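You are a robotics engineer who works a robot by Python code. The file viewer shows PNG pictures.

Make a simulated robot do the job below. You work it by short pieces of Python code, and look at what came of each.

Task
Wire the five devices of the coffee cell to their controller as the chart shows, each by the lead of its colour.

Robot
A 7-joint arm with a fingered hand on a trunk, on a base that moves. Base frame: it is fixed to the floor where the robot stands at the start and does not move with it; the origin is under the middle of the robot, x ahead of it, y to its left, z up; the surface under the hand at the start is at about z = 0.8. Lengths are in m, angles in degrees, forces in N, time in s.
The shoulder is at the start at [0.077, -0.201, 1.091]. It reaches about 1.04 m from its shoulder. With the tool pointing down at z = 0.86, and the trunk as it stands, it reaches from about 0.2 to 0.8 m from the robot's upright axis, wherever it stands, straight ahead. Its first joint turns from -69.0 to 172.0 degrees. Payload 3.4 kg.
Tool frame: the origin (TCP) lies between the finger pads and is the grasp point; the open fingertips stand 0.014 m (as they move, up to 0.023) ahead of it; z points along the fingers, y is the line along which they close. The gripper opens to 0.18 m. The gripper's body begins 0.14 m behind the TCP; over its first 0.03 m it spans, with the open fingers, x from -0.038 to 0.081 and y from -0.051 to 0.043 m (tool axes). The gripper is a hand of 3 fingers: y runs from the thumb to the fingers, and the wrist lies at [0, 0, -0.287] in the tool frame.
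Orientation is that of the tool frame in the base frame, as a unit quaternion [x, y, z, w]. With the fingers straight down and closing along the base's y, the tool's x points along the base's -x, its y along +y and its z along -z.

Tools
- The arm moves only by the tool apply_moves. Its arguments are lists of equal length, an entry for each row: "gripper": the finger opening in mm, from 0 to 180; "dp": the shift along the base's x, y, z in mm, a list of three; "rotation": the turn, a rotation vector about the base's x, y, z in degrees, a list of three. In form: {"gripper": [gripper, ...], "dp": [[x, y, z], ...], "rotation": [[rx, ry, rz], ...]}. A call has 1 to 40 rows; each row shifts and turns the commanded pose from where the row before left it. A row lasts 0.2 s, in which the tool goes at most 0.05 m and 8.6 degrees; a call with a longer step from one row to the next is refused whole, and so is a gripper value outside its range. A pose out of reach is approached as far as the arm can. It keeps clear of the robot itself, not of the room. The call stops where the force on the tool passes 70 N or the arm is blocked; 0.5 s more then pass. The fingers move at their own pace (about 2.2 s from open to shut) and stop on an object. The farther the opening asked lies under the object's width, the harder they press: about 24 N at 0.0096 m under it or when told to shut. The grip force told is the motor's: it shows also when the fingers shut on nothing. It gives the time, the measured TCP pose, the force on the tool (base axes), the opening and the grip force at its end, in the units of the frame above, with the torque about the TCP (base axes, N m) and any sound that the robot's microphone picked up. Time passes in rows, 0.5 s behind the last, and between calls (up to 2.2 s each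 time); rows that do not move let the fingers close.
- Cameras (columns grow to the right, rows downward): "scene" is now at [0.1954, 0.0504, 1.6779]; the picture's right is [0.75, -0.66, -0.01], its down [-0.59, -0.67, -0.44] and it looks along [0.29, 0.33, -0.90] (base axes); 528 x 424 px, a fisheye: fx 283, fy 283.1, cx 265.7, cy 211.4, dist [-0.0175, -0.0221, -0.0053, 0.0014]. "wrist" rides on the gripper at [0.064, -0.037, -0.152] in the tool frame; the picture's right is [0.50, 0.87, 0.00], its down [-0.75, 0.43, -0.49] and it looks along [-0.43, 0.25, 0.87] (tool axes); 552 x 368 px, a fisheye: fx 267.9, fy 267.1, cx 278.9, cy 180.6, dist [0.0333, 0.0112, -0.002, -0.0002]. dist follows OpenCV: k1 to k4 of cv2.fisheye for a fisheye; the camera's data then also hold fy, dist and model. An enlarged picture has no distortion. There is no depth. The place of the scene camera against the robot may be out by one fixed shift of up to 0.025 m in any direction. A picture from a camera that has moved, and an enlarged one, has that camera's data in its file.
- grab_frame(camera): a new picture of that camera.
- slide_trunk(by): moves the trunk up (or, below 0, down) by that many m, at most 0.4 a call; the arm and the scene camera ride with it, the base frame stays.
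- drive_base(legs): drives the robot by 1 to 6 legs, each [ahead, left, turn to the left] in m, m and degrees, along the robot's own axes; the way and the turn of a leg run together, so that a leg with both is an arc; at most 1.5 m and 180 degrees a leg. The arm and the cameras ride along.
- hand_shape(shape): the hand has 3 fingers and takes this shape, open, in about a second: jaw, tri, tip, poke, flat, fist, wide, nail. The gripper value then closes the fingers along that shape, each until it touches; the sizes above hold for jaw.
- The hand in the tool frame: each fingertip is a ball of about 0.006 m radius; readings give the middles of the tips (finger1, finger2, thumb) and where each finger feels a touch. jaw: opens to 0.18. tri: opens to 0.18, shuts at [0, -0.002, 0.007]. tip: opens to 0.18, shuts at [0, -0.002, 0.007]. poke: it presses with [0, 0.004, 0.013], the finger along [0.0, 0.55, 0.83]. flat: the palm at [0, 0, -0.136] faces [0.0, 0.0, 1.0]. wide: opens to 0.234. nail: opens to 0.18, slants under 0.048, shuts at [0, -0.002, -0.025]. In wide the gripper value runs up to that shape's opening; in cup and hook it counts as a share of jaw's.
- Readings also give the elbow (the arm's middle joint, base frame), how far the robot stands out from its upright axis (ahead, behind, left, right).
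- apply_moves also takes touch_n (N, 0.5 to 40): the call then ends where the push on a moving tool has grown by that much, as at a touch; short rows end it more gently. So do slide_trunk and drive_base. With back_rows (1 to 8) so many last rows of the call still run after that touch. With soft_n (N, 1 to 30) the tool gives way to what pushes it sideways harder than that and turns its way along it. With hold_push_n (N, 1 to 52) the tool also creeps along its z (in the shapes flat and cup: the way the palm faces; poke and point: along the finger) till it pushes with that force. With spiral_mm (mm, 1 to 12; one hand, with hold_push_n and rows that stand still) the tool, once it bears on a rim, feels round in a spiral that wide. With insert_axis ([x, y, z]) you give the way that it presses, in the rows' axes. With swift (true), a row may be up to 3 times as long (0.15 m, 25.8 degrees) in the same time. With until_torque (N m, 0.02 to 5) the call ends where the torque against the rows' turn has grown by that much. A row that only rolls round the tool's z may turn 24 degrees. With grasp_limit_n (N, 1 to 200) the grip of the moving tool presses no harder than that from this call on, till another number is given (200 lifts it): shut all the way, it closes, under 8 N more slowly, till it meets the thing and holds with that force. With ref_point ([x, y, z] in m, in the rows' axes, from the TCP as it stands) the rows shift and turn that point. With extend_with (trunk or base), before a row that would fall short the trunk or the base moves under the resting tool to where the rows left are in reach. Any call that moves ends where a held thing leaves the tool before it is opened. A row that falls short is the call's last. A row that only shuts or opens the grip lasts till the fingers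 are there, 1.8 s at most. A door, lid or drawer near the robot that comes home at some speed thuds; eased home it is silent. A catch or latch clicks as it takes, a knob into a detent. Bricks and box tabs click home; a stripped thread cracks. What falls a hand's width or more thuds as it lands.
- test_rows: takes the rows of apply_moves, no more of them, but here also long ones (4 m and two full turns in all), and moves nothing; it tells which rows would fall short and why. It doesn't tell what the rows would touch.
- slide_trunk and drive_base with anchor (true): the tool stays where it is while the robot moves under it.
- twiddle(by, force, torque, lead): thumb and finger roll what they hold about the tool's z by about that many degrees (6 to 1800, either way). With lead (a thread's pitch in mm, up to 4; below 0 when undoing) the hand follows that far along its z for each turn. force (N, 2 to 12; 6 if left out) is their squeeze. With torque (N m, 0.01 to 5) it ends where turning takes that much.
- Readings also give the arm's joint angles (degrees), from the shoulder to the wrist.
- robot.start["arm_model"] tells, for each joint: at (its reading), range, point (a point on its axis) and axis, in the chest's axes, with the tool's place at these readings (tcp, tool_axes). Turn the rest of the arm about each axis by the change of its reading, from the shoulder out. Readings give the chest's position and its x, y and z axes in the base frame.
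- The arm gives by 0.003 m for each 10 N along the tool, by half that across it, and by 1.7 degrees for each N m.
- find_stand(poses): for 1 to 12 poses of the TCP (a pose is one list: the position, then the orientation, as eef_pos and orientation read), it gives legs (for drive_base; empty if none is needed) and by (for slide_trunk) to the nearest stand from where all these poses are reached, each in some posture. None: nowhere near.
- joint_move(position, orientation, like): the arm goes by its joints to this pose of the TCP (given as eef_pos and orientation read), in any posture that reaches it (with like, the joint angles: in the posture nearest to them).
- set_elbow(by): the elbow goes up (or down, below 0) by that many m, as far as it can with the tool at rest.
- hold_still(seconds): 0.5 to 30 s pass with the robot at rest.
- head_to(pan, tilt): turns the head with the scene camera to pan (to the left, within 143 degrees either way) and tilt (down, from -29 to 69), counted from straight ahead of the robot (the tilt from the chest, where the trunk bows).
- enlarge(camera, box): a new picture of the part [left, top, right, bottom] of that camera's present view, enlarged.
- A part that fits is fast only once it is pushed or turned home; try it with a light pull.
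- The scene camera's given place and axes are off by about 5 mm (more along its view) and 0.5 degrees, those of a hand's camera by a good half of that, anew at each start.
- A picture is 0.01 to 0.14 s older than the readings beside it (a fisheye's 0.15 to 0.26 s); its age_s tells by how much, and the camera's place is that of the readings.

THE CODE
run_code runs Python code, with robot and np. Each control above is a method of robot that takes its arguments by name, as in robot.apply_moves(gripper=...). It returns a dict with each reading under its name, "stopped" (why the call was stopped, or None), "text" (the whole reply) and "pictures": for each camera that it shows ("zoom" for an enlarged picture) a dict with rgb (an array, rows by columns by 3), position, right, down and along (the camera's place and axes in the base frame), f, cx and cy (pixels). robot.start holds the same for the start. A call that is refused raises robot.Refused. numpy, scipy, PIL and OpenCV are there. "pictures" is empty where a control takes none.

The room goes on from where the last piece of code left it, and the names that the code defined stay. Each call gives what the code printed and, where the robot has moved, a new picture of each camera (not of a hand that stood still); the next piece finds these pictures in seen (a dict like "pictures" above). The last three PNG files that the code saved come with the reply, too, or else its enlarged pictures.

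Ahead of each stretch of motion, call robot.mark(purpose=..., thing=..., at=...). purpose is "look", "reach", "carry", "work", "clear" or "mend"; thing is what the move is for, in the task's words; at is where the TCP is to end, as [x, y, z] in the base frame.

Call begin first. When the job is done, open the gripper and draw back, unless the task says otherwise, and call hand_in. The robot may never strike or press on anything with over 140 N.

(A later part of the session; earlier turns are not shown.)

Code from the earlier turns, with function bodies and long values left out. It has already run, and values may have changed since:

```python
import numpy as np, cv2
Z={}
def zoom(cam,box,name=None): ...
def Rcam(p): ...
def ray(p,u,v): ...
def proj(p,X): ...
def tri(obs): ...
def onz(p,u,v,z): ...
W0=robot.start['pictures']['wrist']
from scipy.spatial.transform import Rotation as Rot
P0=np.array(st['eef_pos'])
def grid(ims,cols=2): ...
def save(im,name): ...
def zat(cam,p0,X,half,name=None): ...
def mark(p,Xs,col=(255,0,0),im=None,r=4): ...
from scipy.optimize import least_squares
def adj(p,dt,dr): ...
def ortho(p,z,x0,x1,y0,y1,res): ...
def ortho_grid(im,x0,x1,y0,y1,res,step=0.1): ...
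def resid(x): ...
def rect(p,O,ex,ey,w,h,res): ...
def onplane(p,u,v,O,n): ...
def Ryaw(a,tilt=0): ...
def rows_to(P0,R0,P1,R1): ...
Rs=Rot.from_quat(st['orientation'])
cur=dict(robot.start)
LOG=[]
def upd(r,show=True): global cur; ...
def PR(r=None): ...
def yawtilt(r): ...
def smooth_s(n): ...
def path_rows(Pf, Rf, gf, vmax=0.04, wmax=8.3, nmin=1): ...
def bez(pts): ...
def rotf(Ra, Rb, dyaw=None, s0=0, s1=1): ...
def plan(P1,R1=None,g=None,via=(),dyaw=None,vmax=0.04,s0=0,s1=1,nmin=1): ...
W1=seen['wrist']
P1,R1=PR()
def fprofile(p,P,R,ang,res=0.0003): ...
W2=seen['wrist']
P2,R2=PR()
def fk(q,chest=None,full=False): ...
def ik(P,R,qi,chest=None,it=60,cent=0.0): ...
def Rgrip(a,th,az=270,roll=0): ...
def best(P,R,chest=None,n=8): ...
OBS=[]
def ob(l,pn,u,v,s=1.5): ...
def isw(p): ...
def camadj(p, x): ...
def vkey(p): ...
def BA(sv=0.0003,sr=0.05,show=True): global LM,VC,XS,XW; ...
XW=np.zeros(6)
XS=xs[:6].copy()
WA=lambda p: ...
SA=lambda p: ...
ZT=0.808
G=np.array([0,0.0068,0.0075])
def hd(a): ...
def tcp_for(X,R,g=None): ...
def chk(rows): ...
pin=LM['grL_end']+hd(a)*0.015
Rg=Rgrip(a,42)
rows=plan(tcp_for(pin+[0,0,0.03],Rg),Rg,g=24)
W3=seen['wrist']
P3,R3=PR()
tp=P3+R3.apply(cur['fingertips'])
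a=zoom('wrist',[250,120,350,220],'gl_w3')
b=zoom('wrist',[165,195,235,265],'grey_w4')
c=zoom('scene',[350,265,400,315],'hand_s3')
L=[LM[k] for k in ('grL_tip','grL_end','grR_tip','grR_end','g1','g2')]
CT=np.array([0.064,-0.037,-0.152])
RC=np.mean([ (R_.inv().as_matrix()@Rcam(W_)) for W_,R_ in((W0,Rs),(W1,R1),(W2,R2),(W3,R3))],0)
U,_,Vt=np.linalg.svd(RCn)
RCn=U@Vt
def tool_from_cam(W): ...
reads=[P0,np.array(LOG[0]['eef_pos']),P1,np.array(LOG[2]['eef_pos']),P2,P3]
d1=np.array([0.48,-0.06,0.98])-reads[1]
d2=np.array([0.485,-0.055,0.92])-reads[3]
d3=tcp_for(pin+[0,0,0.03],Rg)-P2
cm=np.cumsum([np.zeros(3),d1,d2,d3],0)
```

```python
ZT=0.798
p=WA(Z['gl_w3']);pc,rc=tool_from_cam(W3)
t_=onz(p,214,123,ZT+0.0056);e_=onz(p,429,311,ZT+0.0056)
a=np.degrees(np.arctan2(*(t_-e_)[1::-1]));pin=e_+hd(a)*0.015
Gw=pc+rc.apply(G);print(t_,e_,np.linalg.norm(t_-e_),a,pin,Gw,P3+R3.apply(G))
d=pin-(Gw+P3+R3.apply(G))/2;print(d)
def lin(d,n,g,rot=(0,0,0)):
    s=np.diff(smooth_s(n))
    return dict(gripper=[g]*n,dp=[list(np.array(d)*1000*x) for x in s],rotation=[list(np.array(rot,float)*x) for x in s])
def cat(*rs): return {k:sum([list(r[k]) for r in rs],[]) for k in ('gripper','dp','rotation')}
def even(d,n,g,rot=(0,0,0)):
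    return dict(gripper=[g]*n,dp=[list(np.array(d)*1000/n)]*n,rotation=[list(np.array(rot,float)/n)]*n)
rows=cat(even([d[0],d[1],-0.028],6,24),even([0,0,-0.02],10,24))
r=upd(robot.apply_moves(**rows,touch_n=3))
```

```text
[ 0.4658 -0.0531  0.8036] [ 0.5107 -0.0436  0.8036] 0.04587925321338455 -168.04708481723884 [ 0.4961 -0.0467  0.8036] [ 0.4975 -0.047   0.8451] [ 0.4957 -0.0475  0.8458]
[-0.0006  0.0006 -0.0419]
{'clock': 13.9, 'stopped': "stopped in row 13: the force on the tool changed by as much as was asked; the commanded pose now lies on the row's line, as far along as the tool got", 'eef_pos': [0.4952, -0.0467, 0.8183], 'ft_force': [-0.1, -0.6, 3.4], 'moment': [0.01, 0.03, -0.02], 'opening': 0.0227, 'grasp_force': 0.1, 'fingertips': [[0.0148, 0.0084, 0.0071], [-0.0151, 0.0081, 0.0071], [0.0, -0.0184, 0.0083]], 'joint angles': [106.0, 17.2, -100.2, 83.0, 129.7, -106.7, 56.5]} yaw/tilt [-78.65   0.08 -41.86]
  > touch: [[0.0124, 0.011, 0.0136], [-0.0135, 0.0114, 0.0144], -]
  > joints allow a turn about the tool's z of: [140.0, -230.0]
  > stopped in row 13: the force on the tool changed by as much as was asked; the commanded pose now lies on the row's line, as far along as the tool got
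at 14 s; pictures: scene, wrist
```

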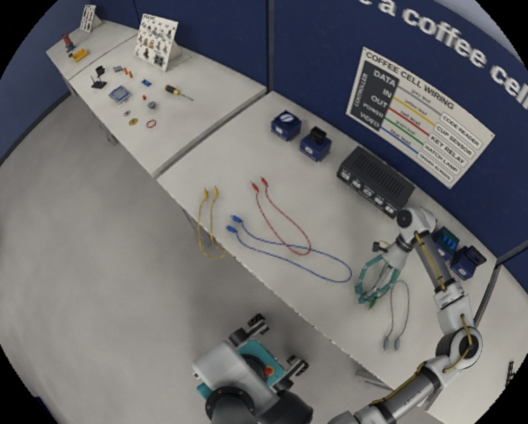

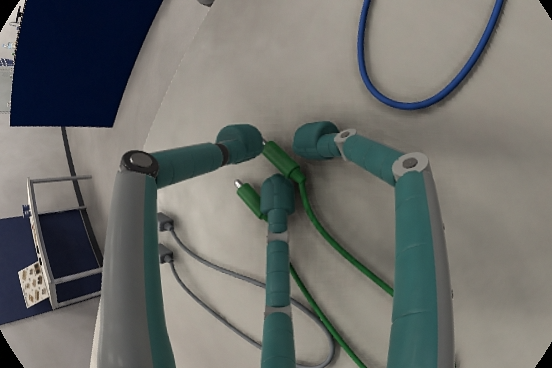

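```python
ZT=0.800
def look(name=None,box=(225,105,335,215),extra=None):
    P,R=PR();tp=P+R.apply(cur['fingertips'])
    a=zoom('wrist',box,name);im=mark(WA(a),tp)
    if extra is not None: im=mark(WA(a),extra,(255,255,0),im)
    s0=SA(seen['scene']);b=zat('scene',s0,P,20,(name+'_s') if name else None);im2=mark(SA(b),tp)
    save(cv2.resize(grid([im,im2]),None,fx=1.5,fy=1.5,interpolation=cv2.INTER_CUBIC),'a.png')
look('g1_down')
```

```text
at 14 s; pictures: a.png
```

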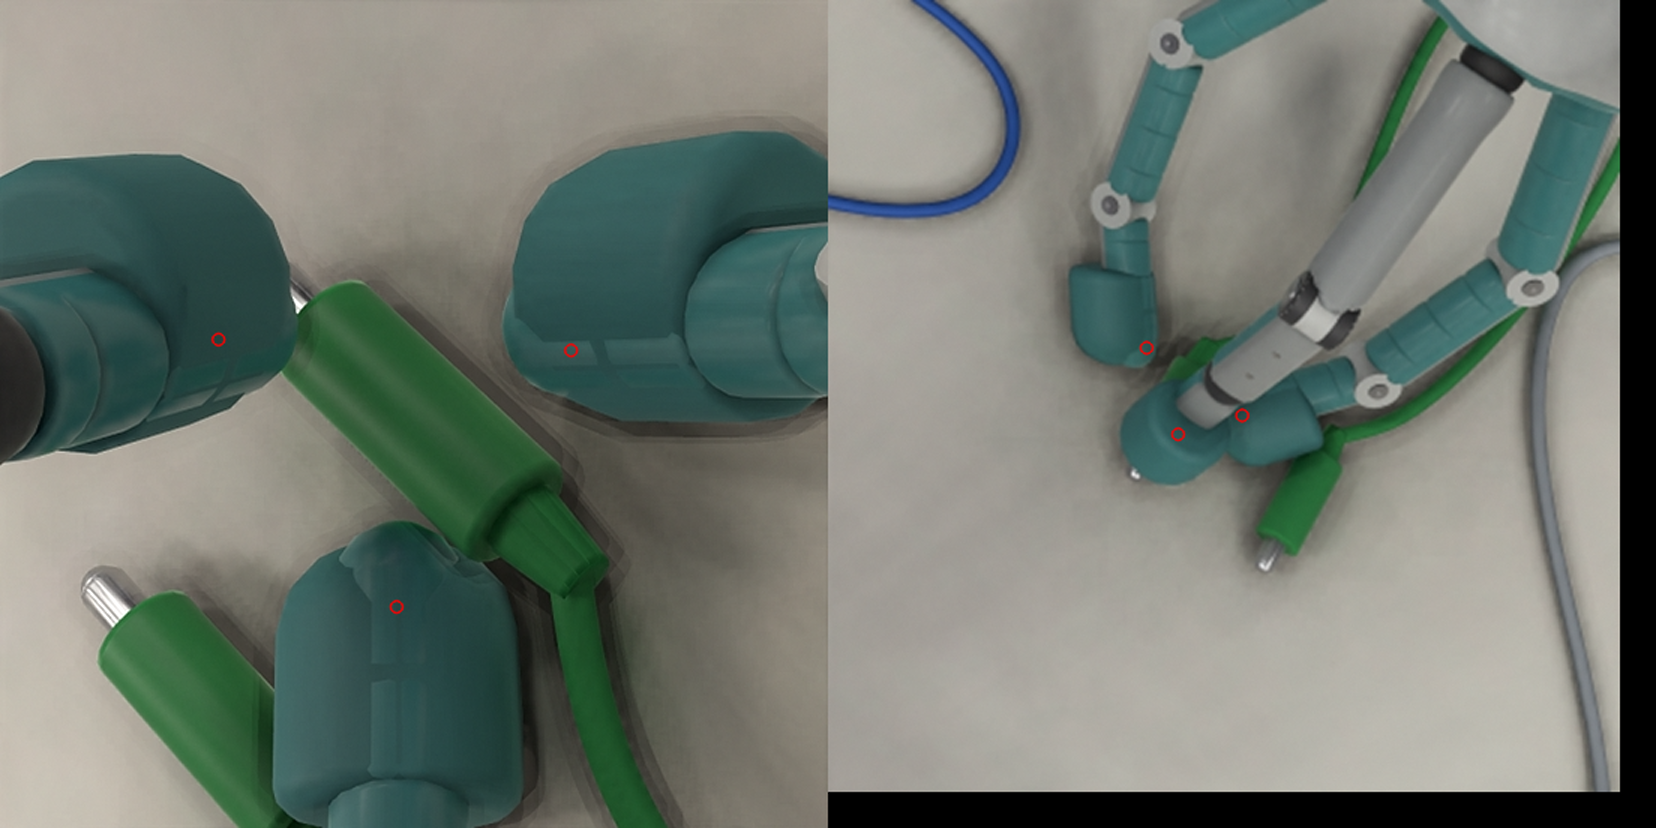

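```python
r=upd(robot.apply_moves(gripper=[15,7],dp=[[0,0,-0.5],[0,0,0]],rotation=[[0,0,0]]*2))
look('g1_closed')
```

```text
{'clock': 15.3, 'stopped': None, 'eef_pos': [0.4949, -0.0471, 0.818], 'ft_force': [0.6, -0.1, 0.2], 'moment': [0.01, 0.02, -0.01], 'opening': 0.0125, 'grasp_force': 14.8, 'fingertips': [[0.0075, 0.0015, 0.006], [-0.0082, 0.0014, 0.0048], [-0.0002, -0.0021, 0.0027]], 'joint angles': [106.0, 17.2, -100.2, 83.2, 129.7, -106.5, 56.6]} yaw/tilt [-78.65   0.08 -41.86]
  > touch: [[0.006, 0.0036, 0.0091], [-0.0052, 0.0031, 0.0088], -]
  > joints allow a turn about the tool's z of: [140.0, -230.0]
at 15 s; pictures: scene, wrist, a.png
```

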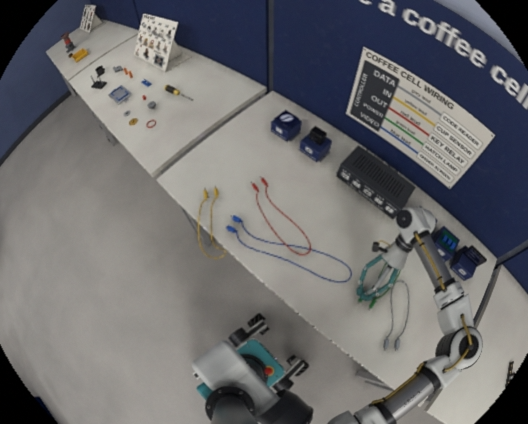

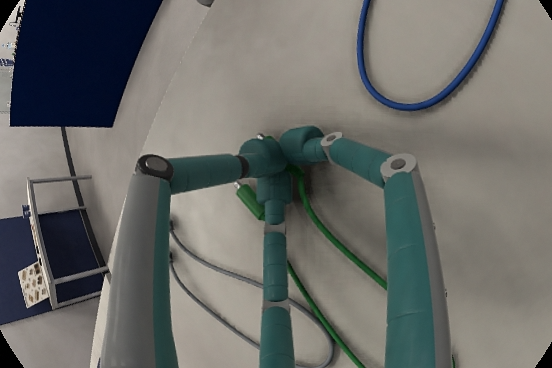

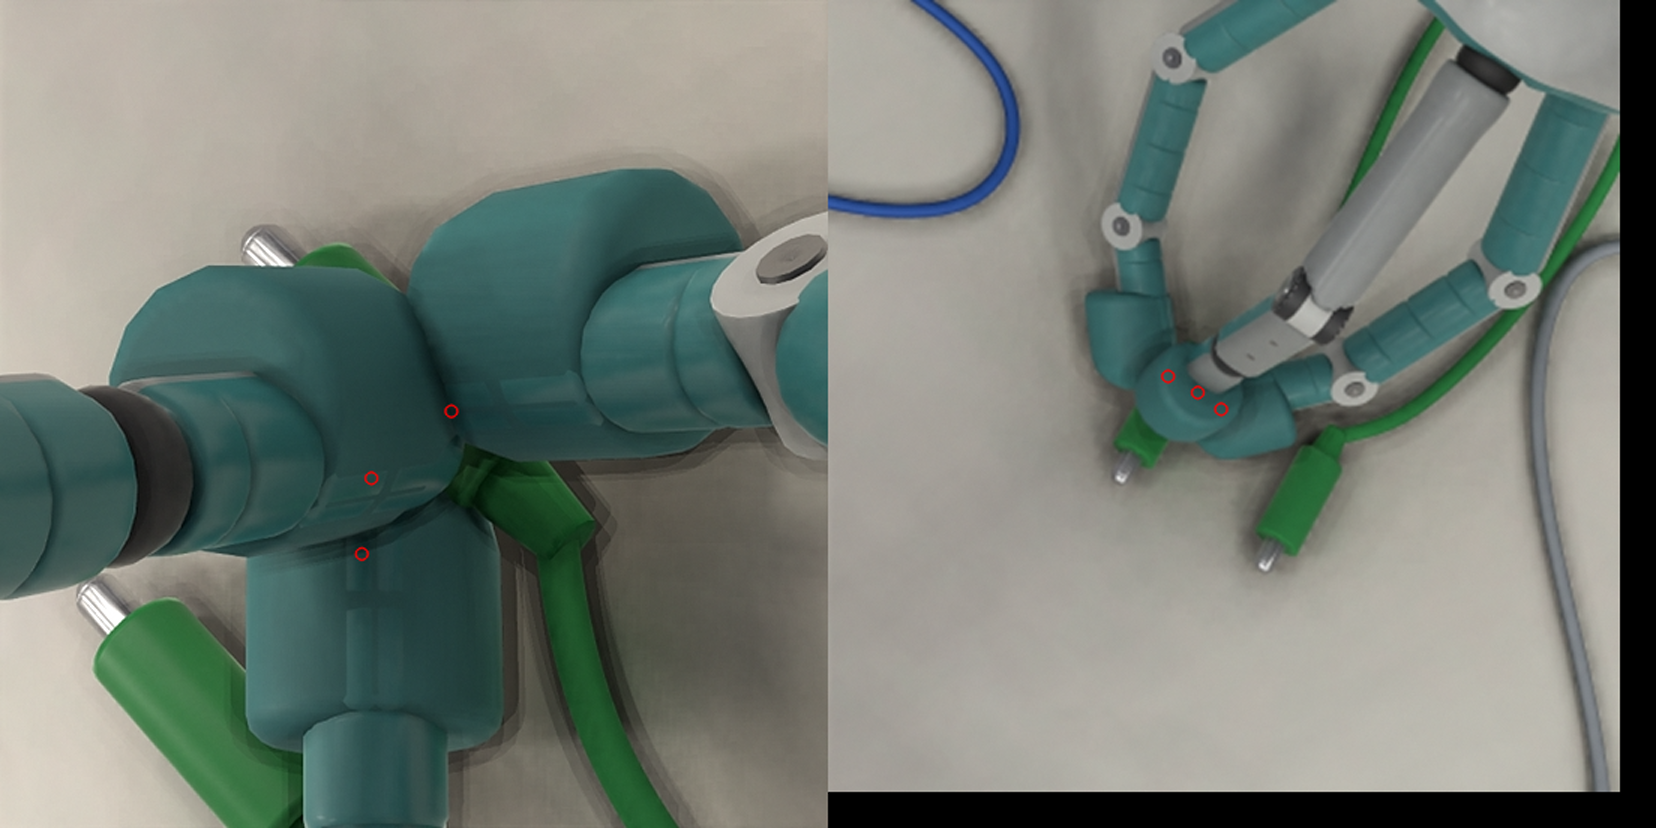

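```python
P,R=PR();pc,rc=tool_from_cam(seen['wrist'])
pw=WA(Z['g1_closed']);ps=SA(Z['g1_closed_s'])
X,e=tri([(pw,252/1.5,233/1.5),(ps,(1119-828)/1.5,482/1.5)]);print('held tip',X,e,R.inv().apply(X-P))
X2,e=tri([(pw,86/1.5,588/1.5),(ps,(1263-828)/1.5,570/1.5)]);print('neighbour tip',X2,e)
pw0=WA(Z['g1_down']);ps0=SA(Z['g1_down_s'])
print(tri([(pw0,90/1.5,572/1.5),(ps0,(1263-828)/1.5,570/1.5)]),onz(pw0,588/1.5,578/1.5,0.8056),onz(pw,572/1.5,540/1.5,0.8056),onz(pw,572/1.5,540/1.5,0.809))
print(P,pc,[ (r_['eef_pos']) for r_ in LOG[-2:]],tool_from_cam(Z['g1_down'])[0])
print(cur['text'])
```

```text
held tip [ 0.4603 -0.05    0.8069] [0.4, 0.4] [ 0.0039 -0.0183  0.0313]
neighbour tip [ 0.4721 -0.091   0.8065] [0.2, 0.2]
(array([ 0.4722, -0.0912,  0.8064]), [0.1, 0.1]) [ 0.5094 -0.0443  0.8056] [ 0.5046 -0.0415  0.8056] [ 0.5057 -0.0398  0.809 ]
[ 0.4949 -0.0471  0.818 ] [ 0.4938 -0.0455  0.8177] [[0.4952, -0.0467, 0.8183], [0.4949, -0.0471, 0.818]] [ 0.4951 -0.0472  0.818 ]
clock: 15.3
eef_pos: [0.4949, -0.0471, 0.818]
orientation: [0.592, 0.723, -0.276, -0.227]
ft_force: [0.6, -0.1, 0.2]
moment: [0.01, 0.02, -0.01]
opening: 0.0125
grasp_force: 14.8
shape: tip
fingertips: [[0.0075, 0.0015, 0.006], [-0.0082, 0.0014, 0.0048], [-0.0002, -0.0021, 0.0027]]
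touch: [[0.006, 0.0036, 0.0091], [-0.0052, 0.0031, 0.0088], -]
joint angles: [106.0, 17.2, -100.2, 83.2, 129.7, -106.5, 56.6]
elbow: [0.4541, -0.2835, 1.123]
joints allow a turn about the tool's z of: [140.0, -230.0]
trunk travel left (down, up): [-0.201, 0.342]
robot x, y, heading: [0.0007, 0.0027, -0.2]
stands out: [0.741, 0.256, 0.237, 0.362]
chest position: [0.0628, -0.0025, 1.0951]
chest axes: [[0.9808, 0.0005, -0.1948], [0.0, 1.0, 0.0025], [0.1948, -0.0025, 0.9808]]
head pan, tilt: [48.8, 63.9]
at 15 s; pictures: none, as the robot has not moved
```

```python
robot.mark(purpose='carry',thing='green lead plug to HATCH LAMP',at=[0.765,-0.044,0.85])
r=upd(robot.apply_moves(**lin([0,0,0.025],4,7)))
look('g1_lift')
```

```text
{'clock': 16.5, 'stopped': None, 'eef_pos': [0.4949, -0.0455, 0.8421], 'ft_force': [0.1, -0.1, 0.2], 'moment': [0.0, 0.01, 0.01], 'opening': 0.0128, 'grasp_force': 14.1, 'fingertips': [[0.0075, 0.0015, 0.006], [-0.0082, 0.0014, 0.0048], [-0.0002, -0.0021, 0.0027]], 'joint angles': [107.7, 17.5, -98.8, 83.4, 131.3, -108.3, 57.8]} yaw/tilt [-78.66  -0.09 -41.9 ]
  > touch: [[0.0044, 0.0024, 0.0088], [-0.0053, 0.0018, 0.0093], -]
  > joints allow a turn about the tool's z of: [140.0, -230.0]
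at 16 s; pictures: scene, wrist, a.png
```

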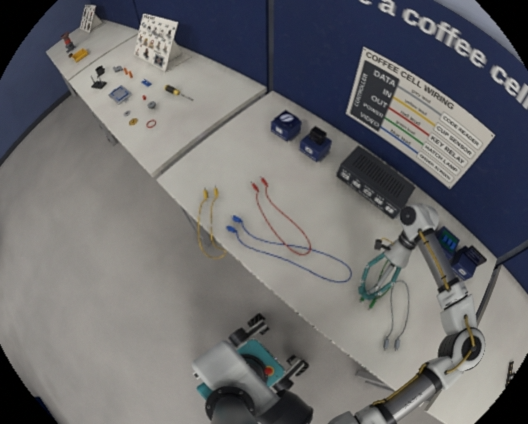

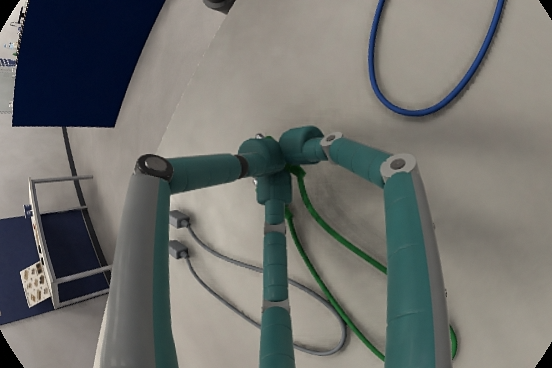

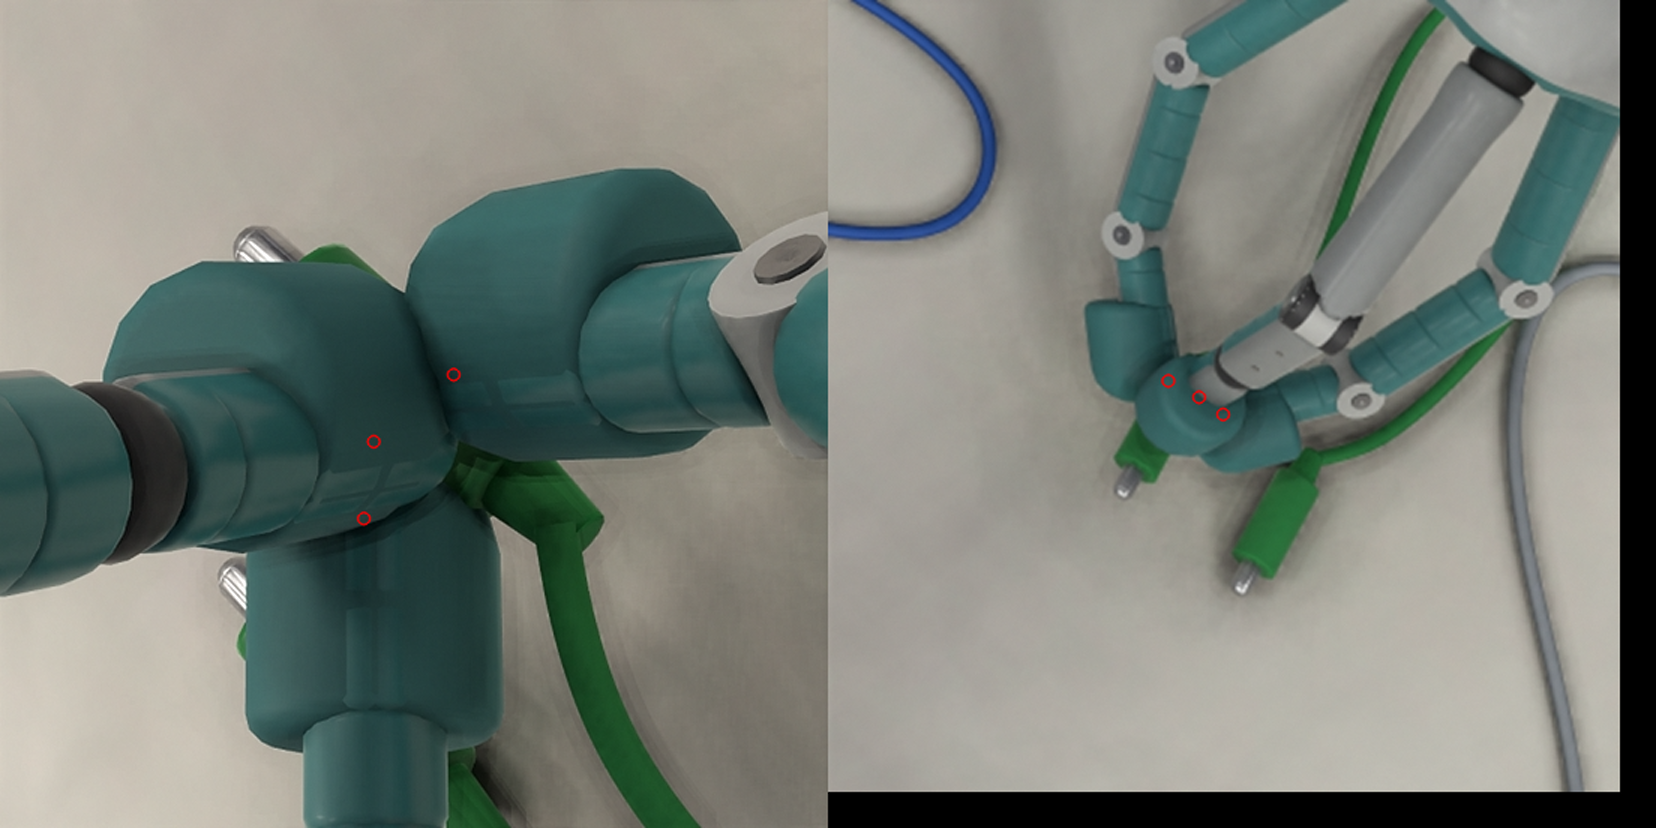

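```python
ob('grR_tip','g1_closed',86/1.5,588/1.5,3);ob('grR_tip','g1_down',90/1.5,572/1.5,3);ob('grR_tip','g1_lift',226/1.5,563/1.5,3)
ob('grR_tip','g1_closed_s',(1263-828)/1.5,570/1.5,2);ob('grR_tip','g1_lift_s',(1239-828)/1.5,593/1.5,2);ob('grL_end','g1_down',588/1.5,578/1.5,3)
FO=[('tipw1',0.0965,0.0066,265,209),('hand_w2',0.0177,0.008,272,361),('gl_w3',0.0177,0.008,162,303),('g1_down',0.0174,0.0072,400/1.5,521/1.5)]
ZPRI={'grL_tip':0.8056,'grL_end':0.8056,'grR_tip':0.8056,'grR_end':0.8056}
def BA(sv=0.0002,sr=0.04,show=True):
    global XW,XS,LM,VC
    names=sorted({o[0] for o in OBS});views=sorted({vkey(o[1]) for o in OBS})
    L0=[LM[n] if n in LM else tri([((camadj(p,XW) if isw(p) else adj(p,XS[:3],XS[3:])),u,v) for l,p,u,v,s in OBS if l==n])[0] for n in names]
    nv=len(views);vi=[views.index(vkey(o[1])) for o in OBS];li=[names.index(o[0]) for o in OBS]
    Rc=[Rcam(o[1]) for o in OBS];Ra=np.array(Rc);Pa=np.array([o[1]['position'] for o in OBS]);w=np.array([isw(o[1]) for o in OBS])
    f=np.array([o[1]['f'] for o in OBS]);c=np.array([[o[1]['cx'],o[1]['cy']] for o in OBS]);uv=np.array([o[2:4] for o in OBS],float);sg=np.array([o[4] for o in OBS],float)
    def res(x):
        xw,xs_=x[:6],x[6:12];V=x[12:12+6*nv].reshape(-1,6);L=x[12+6*nv:].reshape(-1,3)
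        Pp=Pa+np.where(w[:,None],Ra@xw[:3],xs_[:3])+V[vi,:3]
        Rr=Rot.from_rotvec(V[vi,3:]).as_matrix()@np.where(w[:,None,None],Ra@Rot.from_rotvec(xw[3:]).as_matrix(),Rot.from_rotvec(xs_[3:]).as_matrix()@Ra)
        cc=np.einsum('ni,nij->nj',L[li]-Pp,Rr)
        out=list(((cc[:,:2]/cc[:,2:]*f[:,None]+c-uv)/sg[:,None]).ravel())
        for n,r_,z_,u,v in FO:
            pc,rc=tool_from_cam(Z[n]);X=pc+rc.apply([-0.866*r_,0.5*r_,z_]);q=camadj(Z[n],xw)
            o,d=ray(q,u,v);dv=X-o-d*((X-o)@d);Rq=Rcam(q)
            out+=[dv@Rq[:,0]/0.0006,(dv@Rq[:,1]-0.006)/0.001]
        out+=[(L[names.index(n)][2]-z_)/0.0015 for n,z_ in ZPRI.items()]
        out+=list(xw[:3]/0.003)+list(xw[3:]/np.radians(.3))+list(xs_[:3]/0.015)+list(xs_[3:]/np.radians(.5))+list((V/np.r_[[sv]*3,[np.radians(sr)]*3]).ravel())
        return np.array(out)
    s=least_squares(res,np.r_[XW,XS,np.zeros(6*nv),np.ravel(L0)],x_scale=0.001)
    XW,XS=s.x[:6],s.x[6:12];V=s.x[12:12+6*nv].reshape(-1,6);LM=dict(zip(names,s.x[12+6*nv:].reshape(-1,3)));VC=dict(zip(views,V))
    if show:
        print('cost',2*s.cost,'XW',XW[:3]*1000,np.degrees(XW[3:]),'XS',XS[:3]*1000,np.degrees(XS[3:]),'maxV',np.abs(V[:,:3]).max()*1000,np.degrees(np.abs(V[:,3:]).max()))
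        for i,o in enumerate(OBS):
            if np.abs(s.fun[2*i:2*i+2]).max()>1.5: print('  res',o[0],isw(o[1]),s.fun[2*i:2*i+2])
        print('finger',s.fun[2*len(OBS):2*len(OBS)+2*len(FO)])
        for n,v in LM.items():
            if show==2 or n.isupper(): print(n,v)
BA(show=2)
def intool(p,u,v,x0=0.0):
    pc,rc=tool_from_cam(p);X=onplane(WA(p),u,v,pc+rc.apply([x0,0,0]),rc.apply([1,0,0]));return rc.inv().apply(X-pc)
pw=Z['g1_lift'];pc,rc=tool_from_cam(pw)
X,e=tri([(WA(pw),241/1.5,234/1.5),(SA(Z['g1_lift_s']),(1119-828)/1.5,498/1.5)]);print(X,e,rc.inv().apply(X-pc))
for x0 in (0,0.001,0.002):
    t_=intool(pw,241/1.5,234/1.5,x0);e_=intool(pw,580/1.5,536/1.5,x0);print(t_,e_,np.linalg.norm(t_-e_),np.degrees(np.arctan2(-(t_-e_)[2],-(t_-e_)[1])))
```

```text
cost 75.45743138745888 XW [-0.1618 -2.1686  0.6153] [-0.0691  0.131  -0.0094] XS [-9.8765  3.6263 -7.2171] [ 0.4615  0.2761 -0.1519] maxV 0.46234707862511 0.07100290555689712
  res grL_end True [-1.8962 -0.0868]
  res grR_tip True [-2.468  -1.6732]
finger [-0.0631  2.3289 -0.5399  0.3633 -1.256   1.0987  0.4325  1.8345]
DATA [0.7539 0.2843 0.8414]
IN [0.7591 0.2351 0.8413]
KEY [ 0.7993 -0.1601  0.8431]
LAMP [ 0.786  -0.0418  0.8442]
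ORDER [ 0.8107 -0.2769  0.8435]
OUT [0.77   0.1367 0.8407]
VIDEO [0.7644 0.1856 0.8412]
b1 [0.3182 0.4255 0.8181]
b2 [0.3544 0.4416 0.8184]
g1 [ 0.4178 -0.228   0.8134]
g2 [ 0.4429 -0.2597  0.8119]
grL_end [ 0.5104 -0.044   0.806 ]
grL_tip [ 0.4654 -0.0533  0.8051]
grR_end [ 0.5183 -0.0824  0.8044]
grR_tip [ 0.473  -0.0919  0.8063]
y1 [0.3551 0.5999 0.8076]
y2 [0.389  0.5805 0.8078]
[ 0.4601 -0.0521  0.8293] [0.8, 0.8] [ 0.0011 -0.0187  0.0339]
[-0.     -0.0186  0.0346] [-0.      0.0187  0.0059] 0.047086209240839984 -37.496209669635384
[ 0.001  -0.0189  0.0317] [0.001  0.0179 0.0035] 0.046365036909492036 -37.49620966963545
[ 0.002  -0.0192  0.0289] [0.002  0.017  0.0011] 0.04564386457814398 -37.4962096696355
at 16 s; pictures: none, as the robot has not moved
```

```python
def PR(r=None):
    r=r or cur
    if r is cur and 'wrist' in (r.get('pictures') or {}): return tool_from_cam(r['pictures']['wrist'])
    if r is cur:
        return tool_from_cam(robot.grab_frame(camera='wrist')['pictures']['wrist'])
    return np.array(r['eef_pos'],float),Rot.from_quat(r['orientation'])
print(PR()[0],tool_from_cam(seen['wrist'])[0],cur['eef_pos'],list(cur['pictures']))
u_=LM['ORDER']-LM['DATA'];AN=np.degrees(np.arctan2(u_[0],-u_[1]));print(AN)
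N=hd(AN);EX=hd(AN-90)
for k in ('DATA','IN','VIDEO','OUT','LAMP','KEY','ORDER'): print(k,round(LM[k]@N,4),round(LM[k]@EX,4),LM[k][2])
TIP=np.array([0.0012,-0.0188,0.032]);Ri=Rgrip(AN,38.5)
Pt=LM['LAMP']-N*0.022-Ri.apply(TIP)
Pa,Ra=PR()
rows=plan(Pt,Ri,g=7,via=[Pa+[0,0.06,0.06],Pt-N*0.16+[0,0.07,0.04],Pt-N*0.08],dyaw=AN+168.6,s1=0.85,vmax=0.025)
chk(rows)
```

```text
[ 0.4962 -0.046   0.8421] [ 0.4962 -0.046   0.8421] [0.4949, -0.0455, 0.8421] []
5.779127148491602
DATA 0.7787 -0.207 0.8414334493205143
IN 0.7789 -0.1575 0.8412925770607165
VIDEO 0.7792 -0.1077 0.8412045450432852
OUT 0.7798 -0.0585 0.8407332054133508
LAMP 0.7778 0.1208 0.8441506977901697
KEY 0.7791 0.2397 0.8431010233514151
ORDER 0.7787 0.3571 0.8434632947322104
26 rows: every row is in reach
at 16 s; pictures: scene, wrist
```

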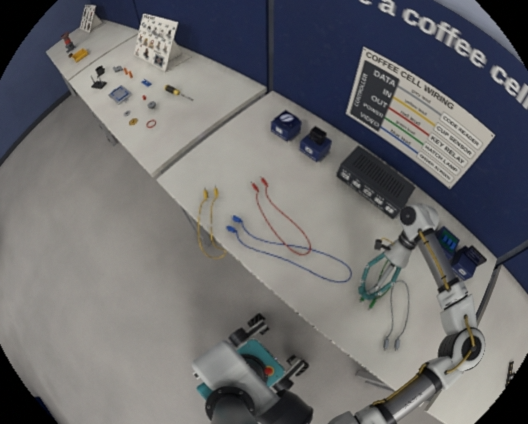

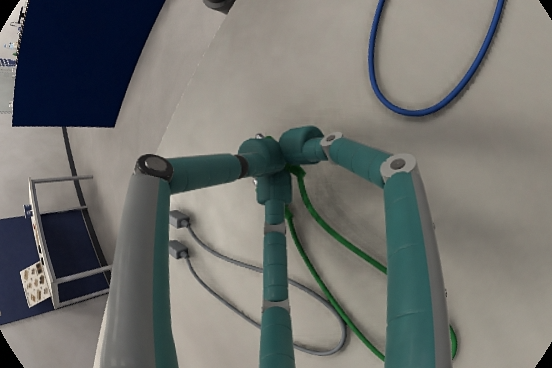

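```python
r=upd(robot.apply_moves(**rows))
print(Pt,PR()[0])
look('g1_pre',box=(200,70,340,210))
```

```text
{'clock': 17.6, 'stopped': 'stopped in row 4: the held thing left the tool; the commanded pose is now the measured one', 'eef_pos': [0.4948, -0.0423, 0.8498], 'ft_force': [-0.8, 0.5, 0.5], 'moment': [-0.02, -0.01, -0.02], 'opening': 0.0107, 'grasp_force': 14.1, 'fingertips': [[0.0055, 0.002, 0.0048], [-0.0062, 0.0014, 0.0051], [0.0001, -0.0028, 0.0028]], 'joint angles': [110.1, 14.0, -102.3, 82.1, 132.2, -108.8, 52.0]} yaw/tilt [-72.42   0.01 -41.82]
  > joints allow a turn about the tool's z of: [140.0, -220.0]
  > stopped in row 4: the held thing left the tool; the commanded pose is now the measured one
[ 0.7296 -0.0464  0.8575] [ 0.496  -0.0413  0.8489]
at 18 s; pictures: scene, wrist, a.png
```

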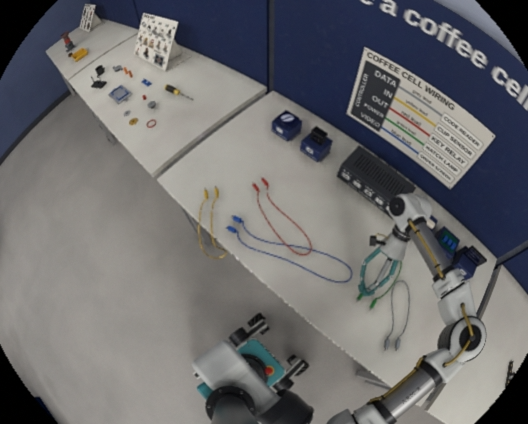

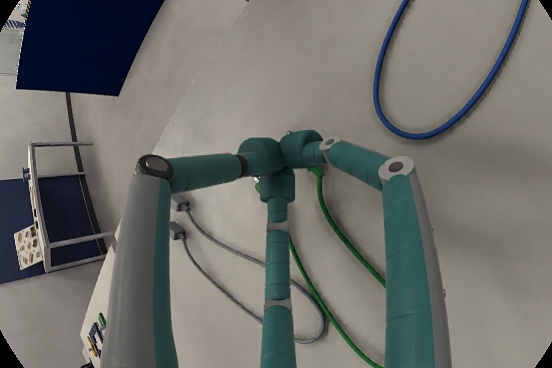

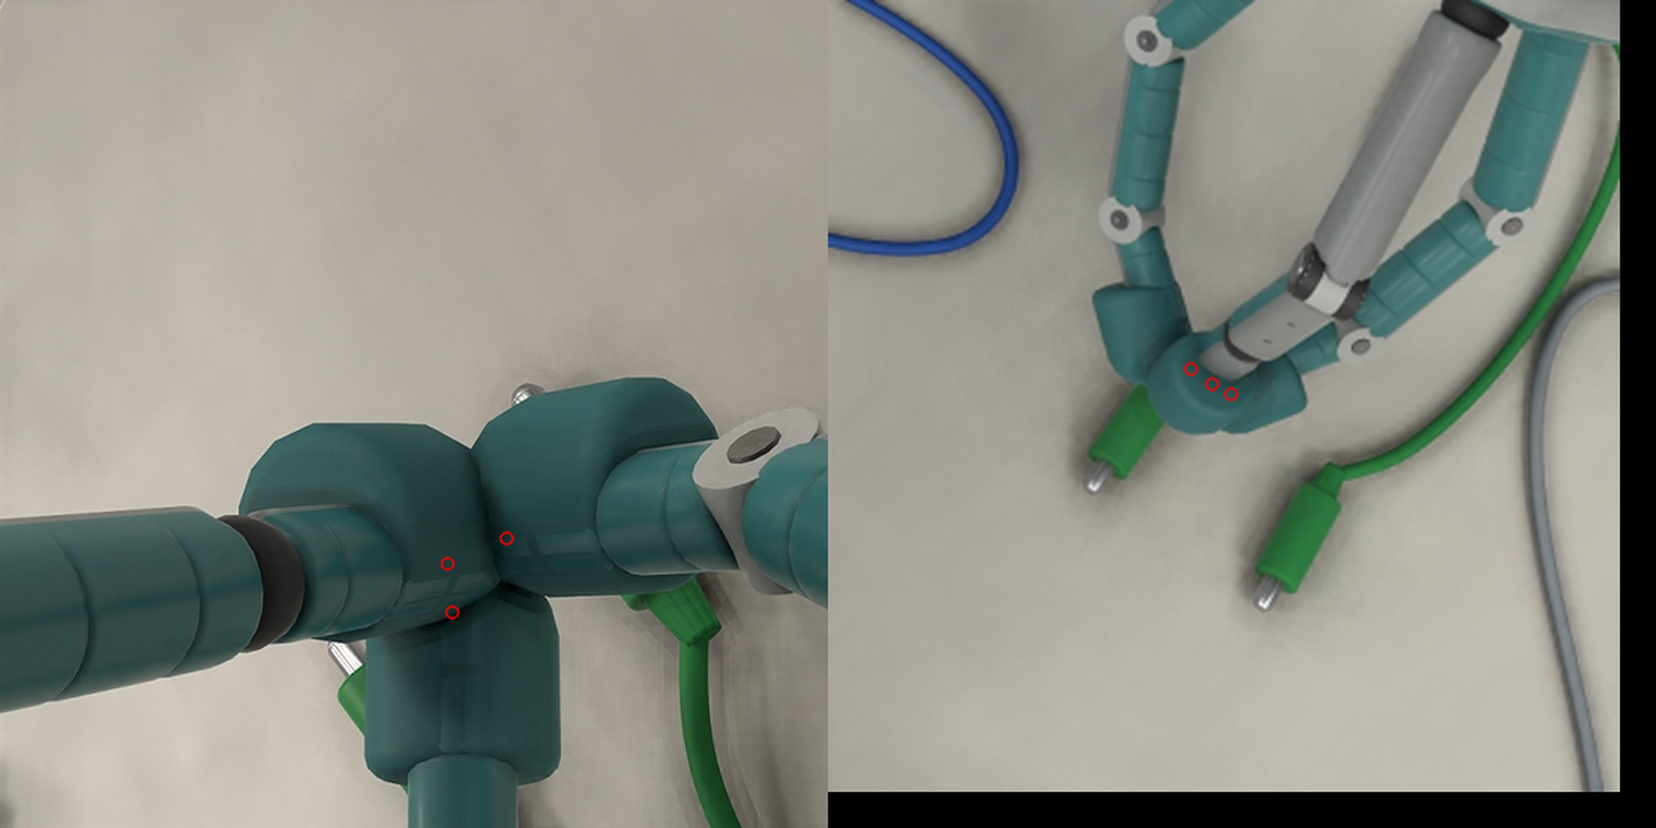

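```python
pw=WA(Z['g1_pre']);ps=SA(Z['g1_pre_s'])
t_=onz(pw,524/1.5,388/1.5,0.8056);e_=onz(pw,701/1.5,636/1.5,0.8056)
print(t_,e_,np.linalg.norm(t_-e_),np.degrees(np.arctan2(*(t_-e_)[1::-1])),onz(ps,(1089-828)/1.5,491/1.5,0.8056),onz(ps,(1261-828)/1.5,608/1.5,0.8056))
a=np.degrees(np.arctan2(*(t_-e_)[1::-1]));pin=e_+hd(a)*0.014
for th in (45,48,52):
    Rg=Rgrip(a,th);rows=plan(tcp_for(pin+[0,0,0.002],Rg),Rg,g=24,vmax=0.01);chk(rows)
    print(ik(tcp_for(pin,Rg),Rg,cur['joint angles']))
```

```text
[ 0.4626 -0.043   0.8056] [ 0.5075 -0.0391  0.8056] 0.0450447811735461 -175.05368365649034 [ 0.46   -0.0435  0.8056] [ 0.4716 -0.0943  0.8056]
6 rows: every row is in reach
(array([ 106.1952,   16.1983, -103.8704,   78.0159,  134.8809, -104.9791,   56.8805]), np.float64(1.5939684840594343e-16))
6 rows: every row is in reach
(array([ 104.9972,   14.5966, -103.9425,   74.0623,  136.3083, -107.7721,   55.652 ]), np.float64(5.636497259897605e-17))
6 rows: every row is in reach
(array([ 103.3631,   12.3371, -104.1333,   68.5983,  138.097 , -111.61  ,   54.0692]), np.float64(2.1672780921311793e-16))
at 18 s; pictures: scene, wrist
```

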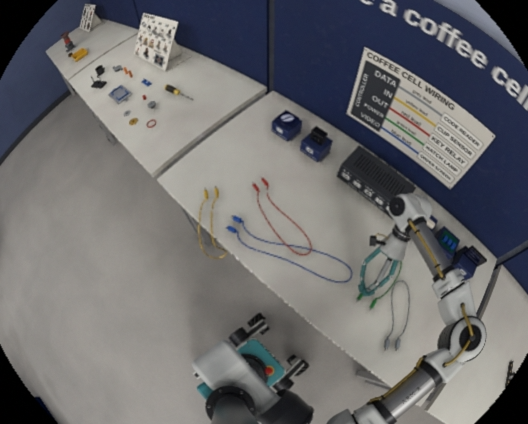

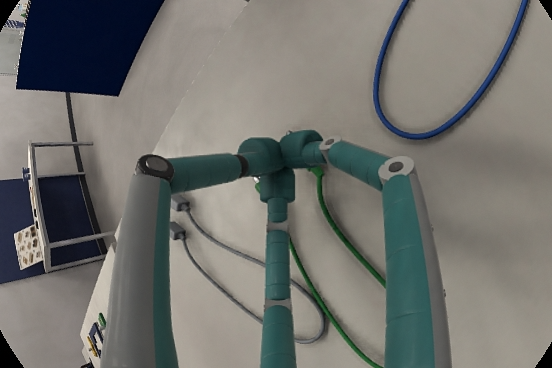

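```python
Rg=Rgrip(a,50)
robot.mark(purpose='mend',thing='green lead plug, grip again after it slipped',at=list(tcp_for(pin,Rg)))
rows=plan(tcp_for(pin+[0,0,0.009],Rg),Rg,g=24,vmax=0.012,via=[PR()[0]+[0,0,-0.002]])
r=upd(robot.apply_moves(**rows))
Pc,Rc=PR();d=tcp_for(pin,Rg)-Pc;print(d)
r=upd(robot.apply_moves(**cat(even([d[0],d[1],-0.003],1,24),even([0,0,-0.01],5,24)),touch_n=3))
print(PR()[0],tcp_for(pin,Rg))
look('g1_down2')
```

```text
{'clock': 18.8, 'stopped': None, 'eef_pos': [0.4937, -0.0391, 0.8249], 'ft_force': [-0.9, -0.3, -0.4], 'moment': [0.0, 0.01, 0.01], 'opening': 0.0251, 'grasp_force': 0.0, 'fingertips': [[0.0164, 0.0095, 0.0073], [-0.0156, 0.0088, 0.0069], [0.0002, -0.0182, 0.0067]], 'joint angles': [105.0, 13.9, -103.0, 73.0, 137.6, -110.0, 56.7]} yaw/tilt [-84.82  -0.19 -49.84]
  > joints allow a turn about the tool's z of: [130.0, -230.0]
[ 0.0001 -0.0015 -0.0094]
{'clock': 20.6, 'stopped': "stopped in row 6: the force on the tool changed by as much as was asked; the commanded pose now lies on the row's line, as far along as the tool got", 'eef_pos': [0.4957, -0.0396, 0.8185], 'ft_force': [-0.4, 0.0, 2.4], 'moment': [0.01, -0.03, -0.01], 'opening': 0.0237, 'grasp_force': 0.1, 'fingertips': [[0.0144, 0.0084, 0.007], [-0.0152, 0.0088, 0.0072], [0.0002, -0.0182, 0.0067]], 'joint angles': [104.3, 13.9, -103.0, 72.7, 136.8, -109.8, 56.3]} yaw/tilt [-84.82  -0.19 -49.84]
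  > touch: [[0.0131, 0.0108, 0.0144], [-0.0128, 0.0115, 0.0139], -]
  > joints allow a turn about the tool's z of: [130.0, -230.0]
  > stopped in row 6: the force on the tool changed by as much as was asked; the commanded pose now lies on the row's line, as far along as the tool got
[ 0.4955 -0.0409  0.8172] [ 0.4949 -0.0402  0.8156]
at 21 s; pictures: scene, wrist, a.png
```

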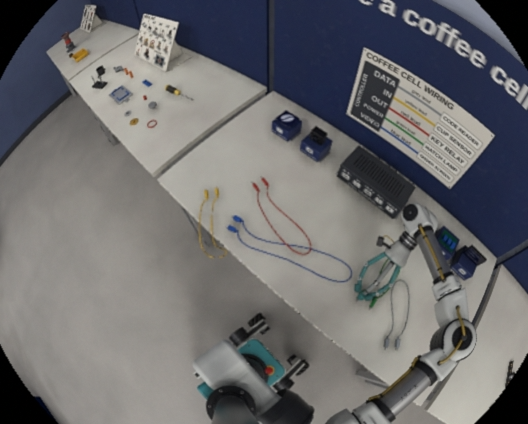

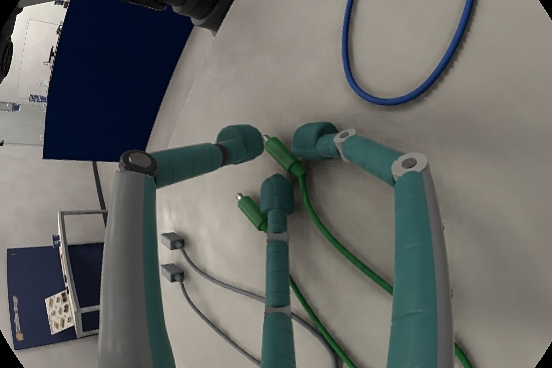

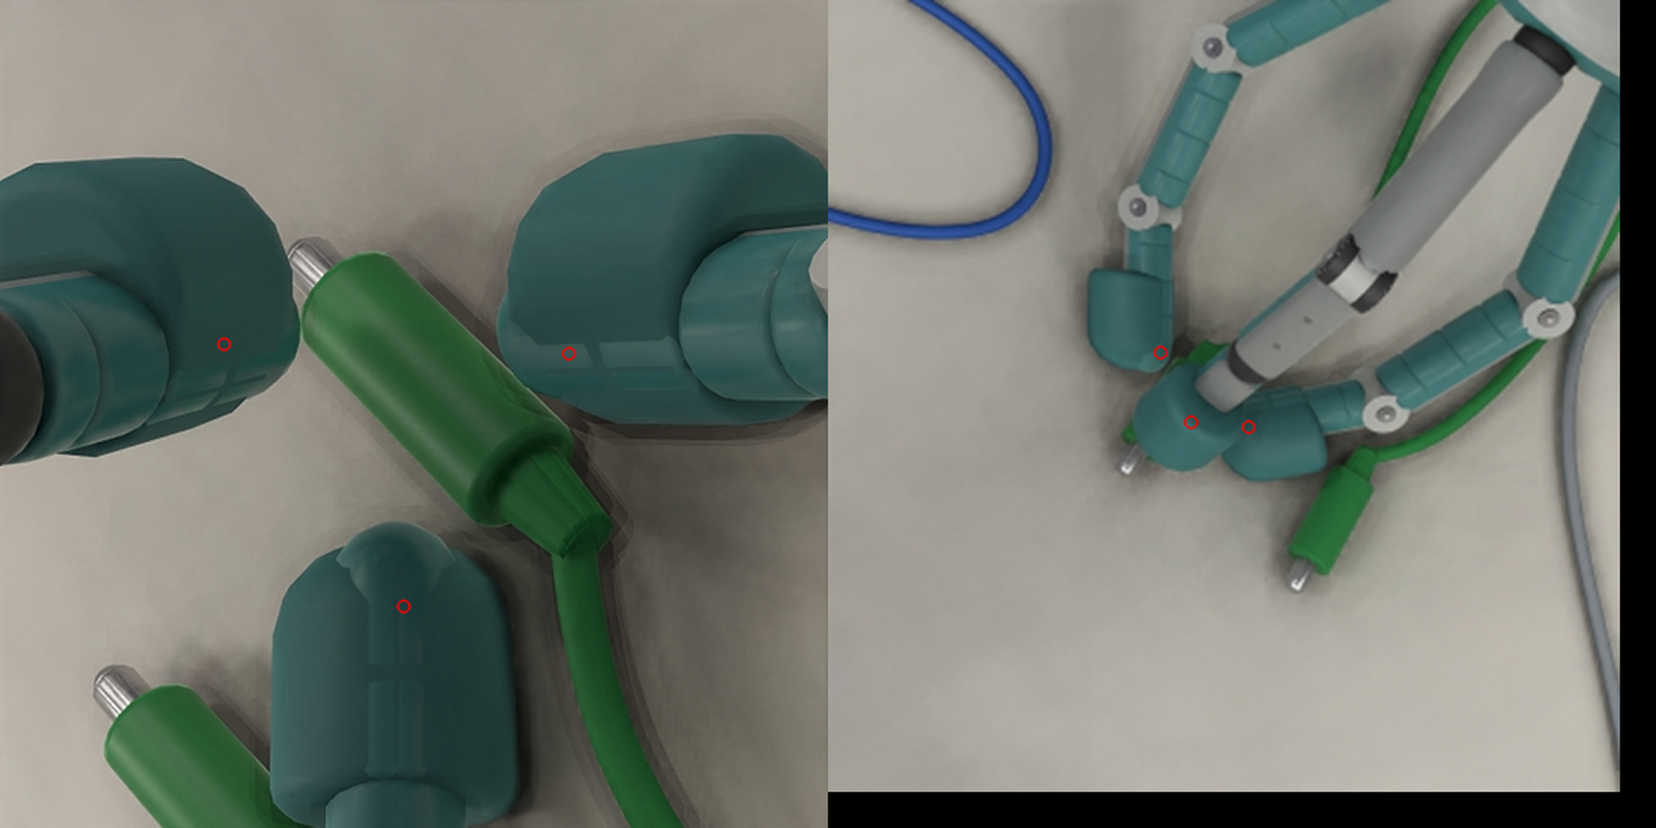

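```python
r=upd(robot.apply_moves(gripper=[17,17,11.5],dp=[[0,0,-0.8],[0,0,-0.6],[0,0,0]],rotation=[[0,0,0]]*3,grasp_limit_n=5))
print(PR()[0])
look('g1_closed2')
```

```text
{'clock': 22.1, 'stopped': None, 'eef_pos': [0.4944, -0.0414, 0.8162], 'ft_force': [-0.6, 0.3, 2.6], 'moment': [0.0, 0.01, 0.03], 'opening': 0.0121, 'grasp_force': 0.1, 'fingertips': [[0.0112, 0.0059, 0.0071], [-0.0113, 0.0056, 0.007], [-0.0002, -0.0133, 0.0073]], 'joint angles': [104.2, 14.0, -103.0, 73.0, 136.7, -109.6, 56.4]} yaw/tilt [-84.75  -0.15 -49.8 ]
  > touch: [[0.0074, 0.0076, 0.0105], [-0.0068, 0.007, 0.0107], -]
  > joints allow a turn about the tool's z of: [130.0, -230.0]
[ 0.494  -0.0406  0.8163]
at 22 s; pictures: scene, wrist, a.png
```

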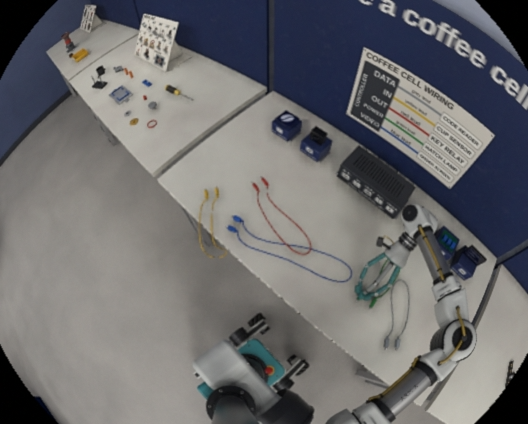

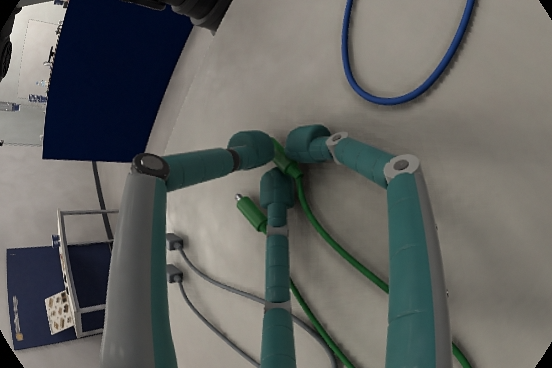

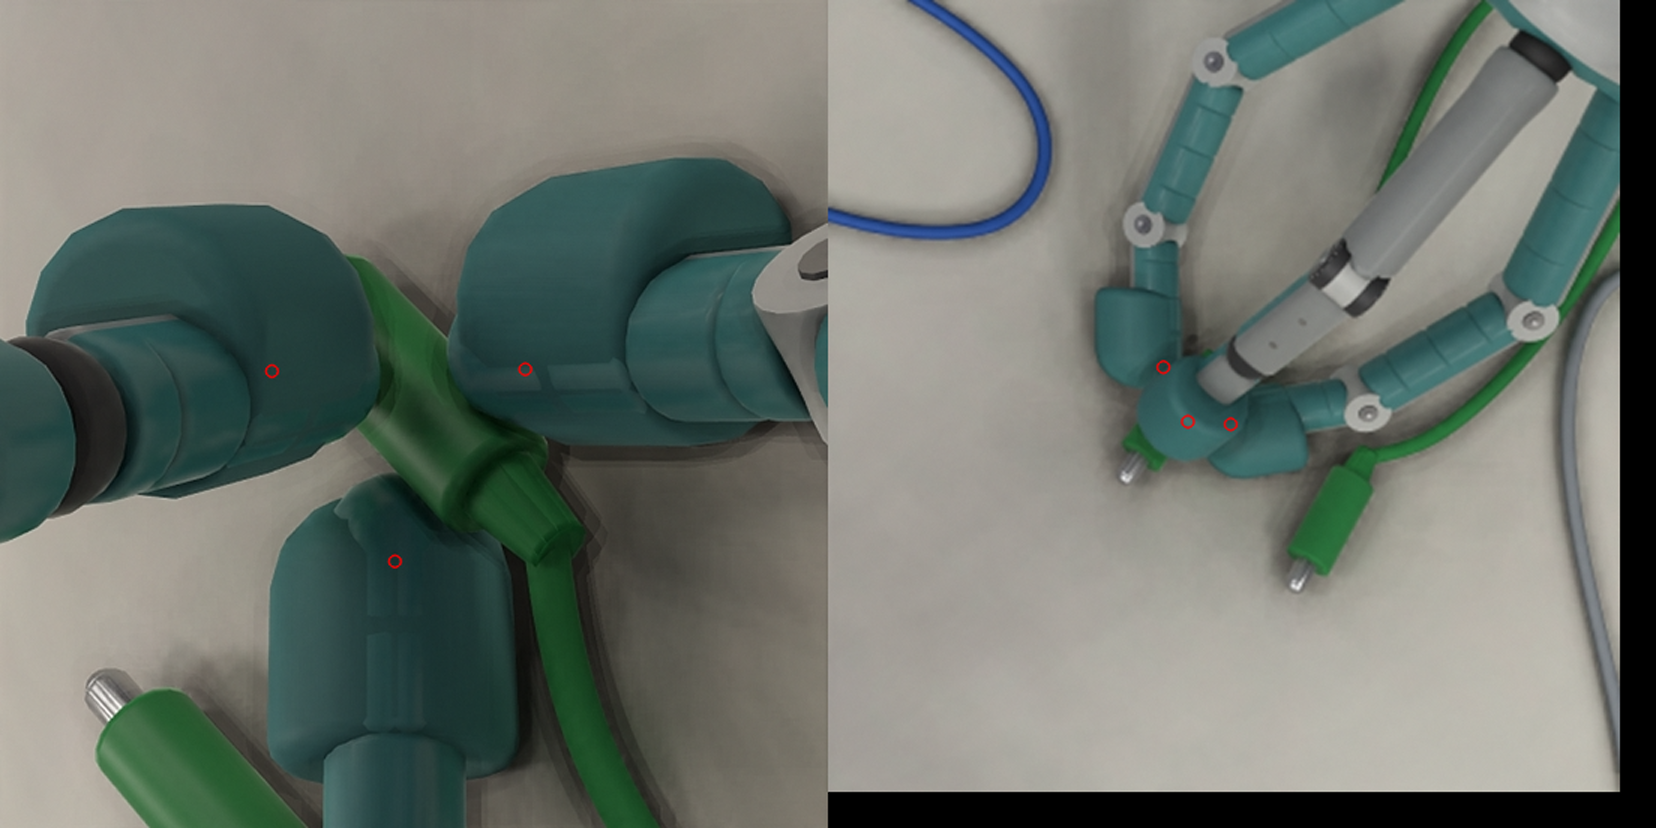

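```python
r=upd(robot.apply_moves(gripper=[8.4],dp=[[0,0,0]],rotation=[[0,0,0]],grasp_limit_n=5))
print(PR()[0])
look('g1_closed3')
```

```text
{'clock': 22.9, 'stopped': None, 'eef_pos': [0.4948, -0.0414, 0.8161], 'ft_force': [0.1, -0.5, 0.4], 'moment': [-0.02, -0.01, 0.02], 'opening': 0.0095, 'grasp_force': 0.0, 'fingertips': [[0.0112, 0.0055, 0.0078], [-0.0113, 0.0055, 0.0084], [-0.0005, -0.0109, 0.0075]], 'joint angles': [104.2, 14.0, -103.0, 73.0, 136.7, -109.6, 56.4]} yaw/tilt [-84.75  -0.15 -49.8 ]
  > mean force: [-0.15, -0.14, 1.9]
  > touch: [[0.0052, 0.0066, 0.0091], [-0.007, 0.0055, 0.0108], -]
  > joints allow a turn about the tool's z of: [130.0, -230.0]
[ 0.4942 -0.0405  0.8162]
at 23 s; pictures: scene, wrist, a.png
```

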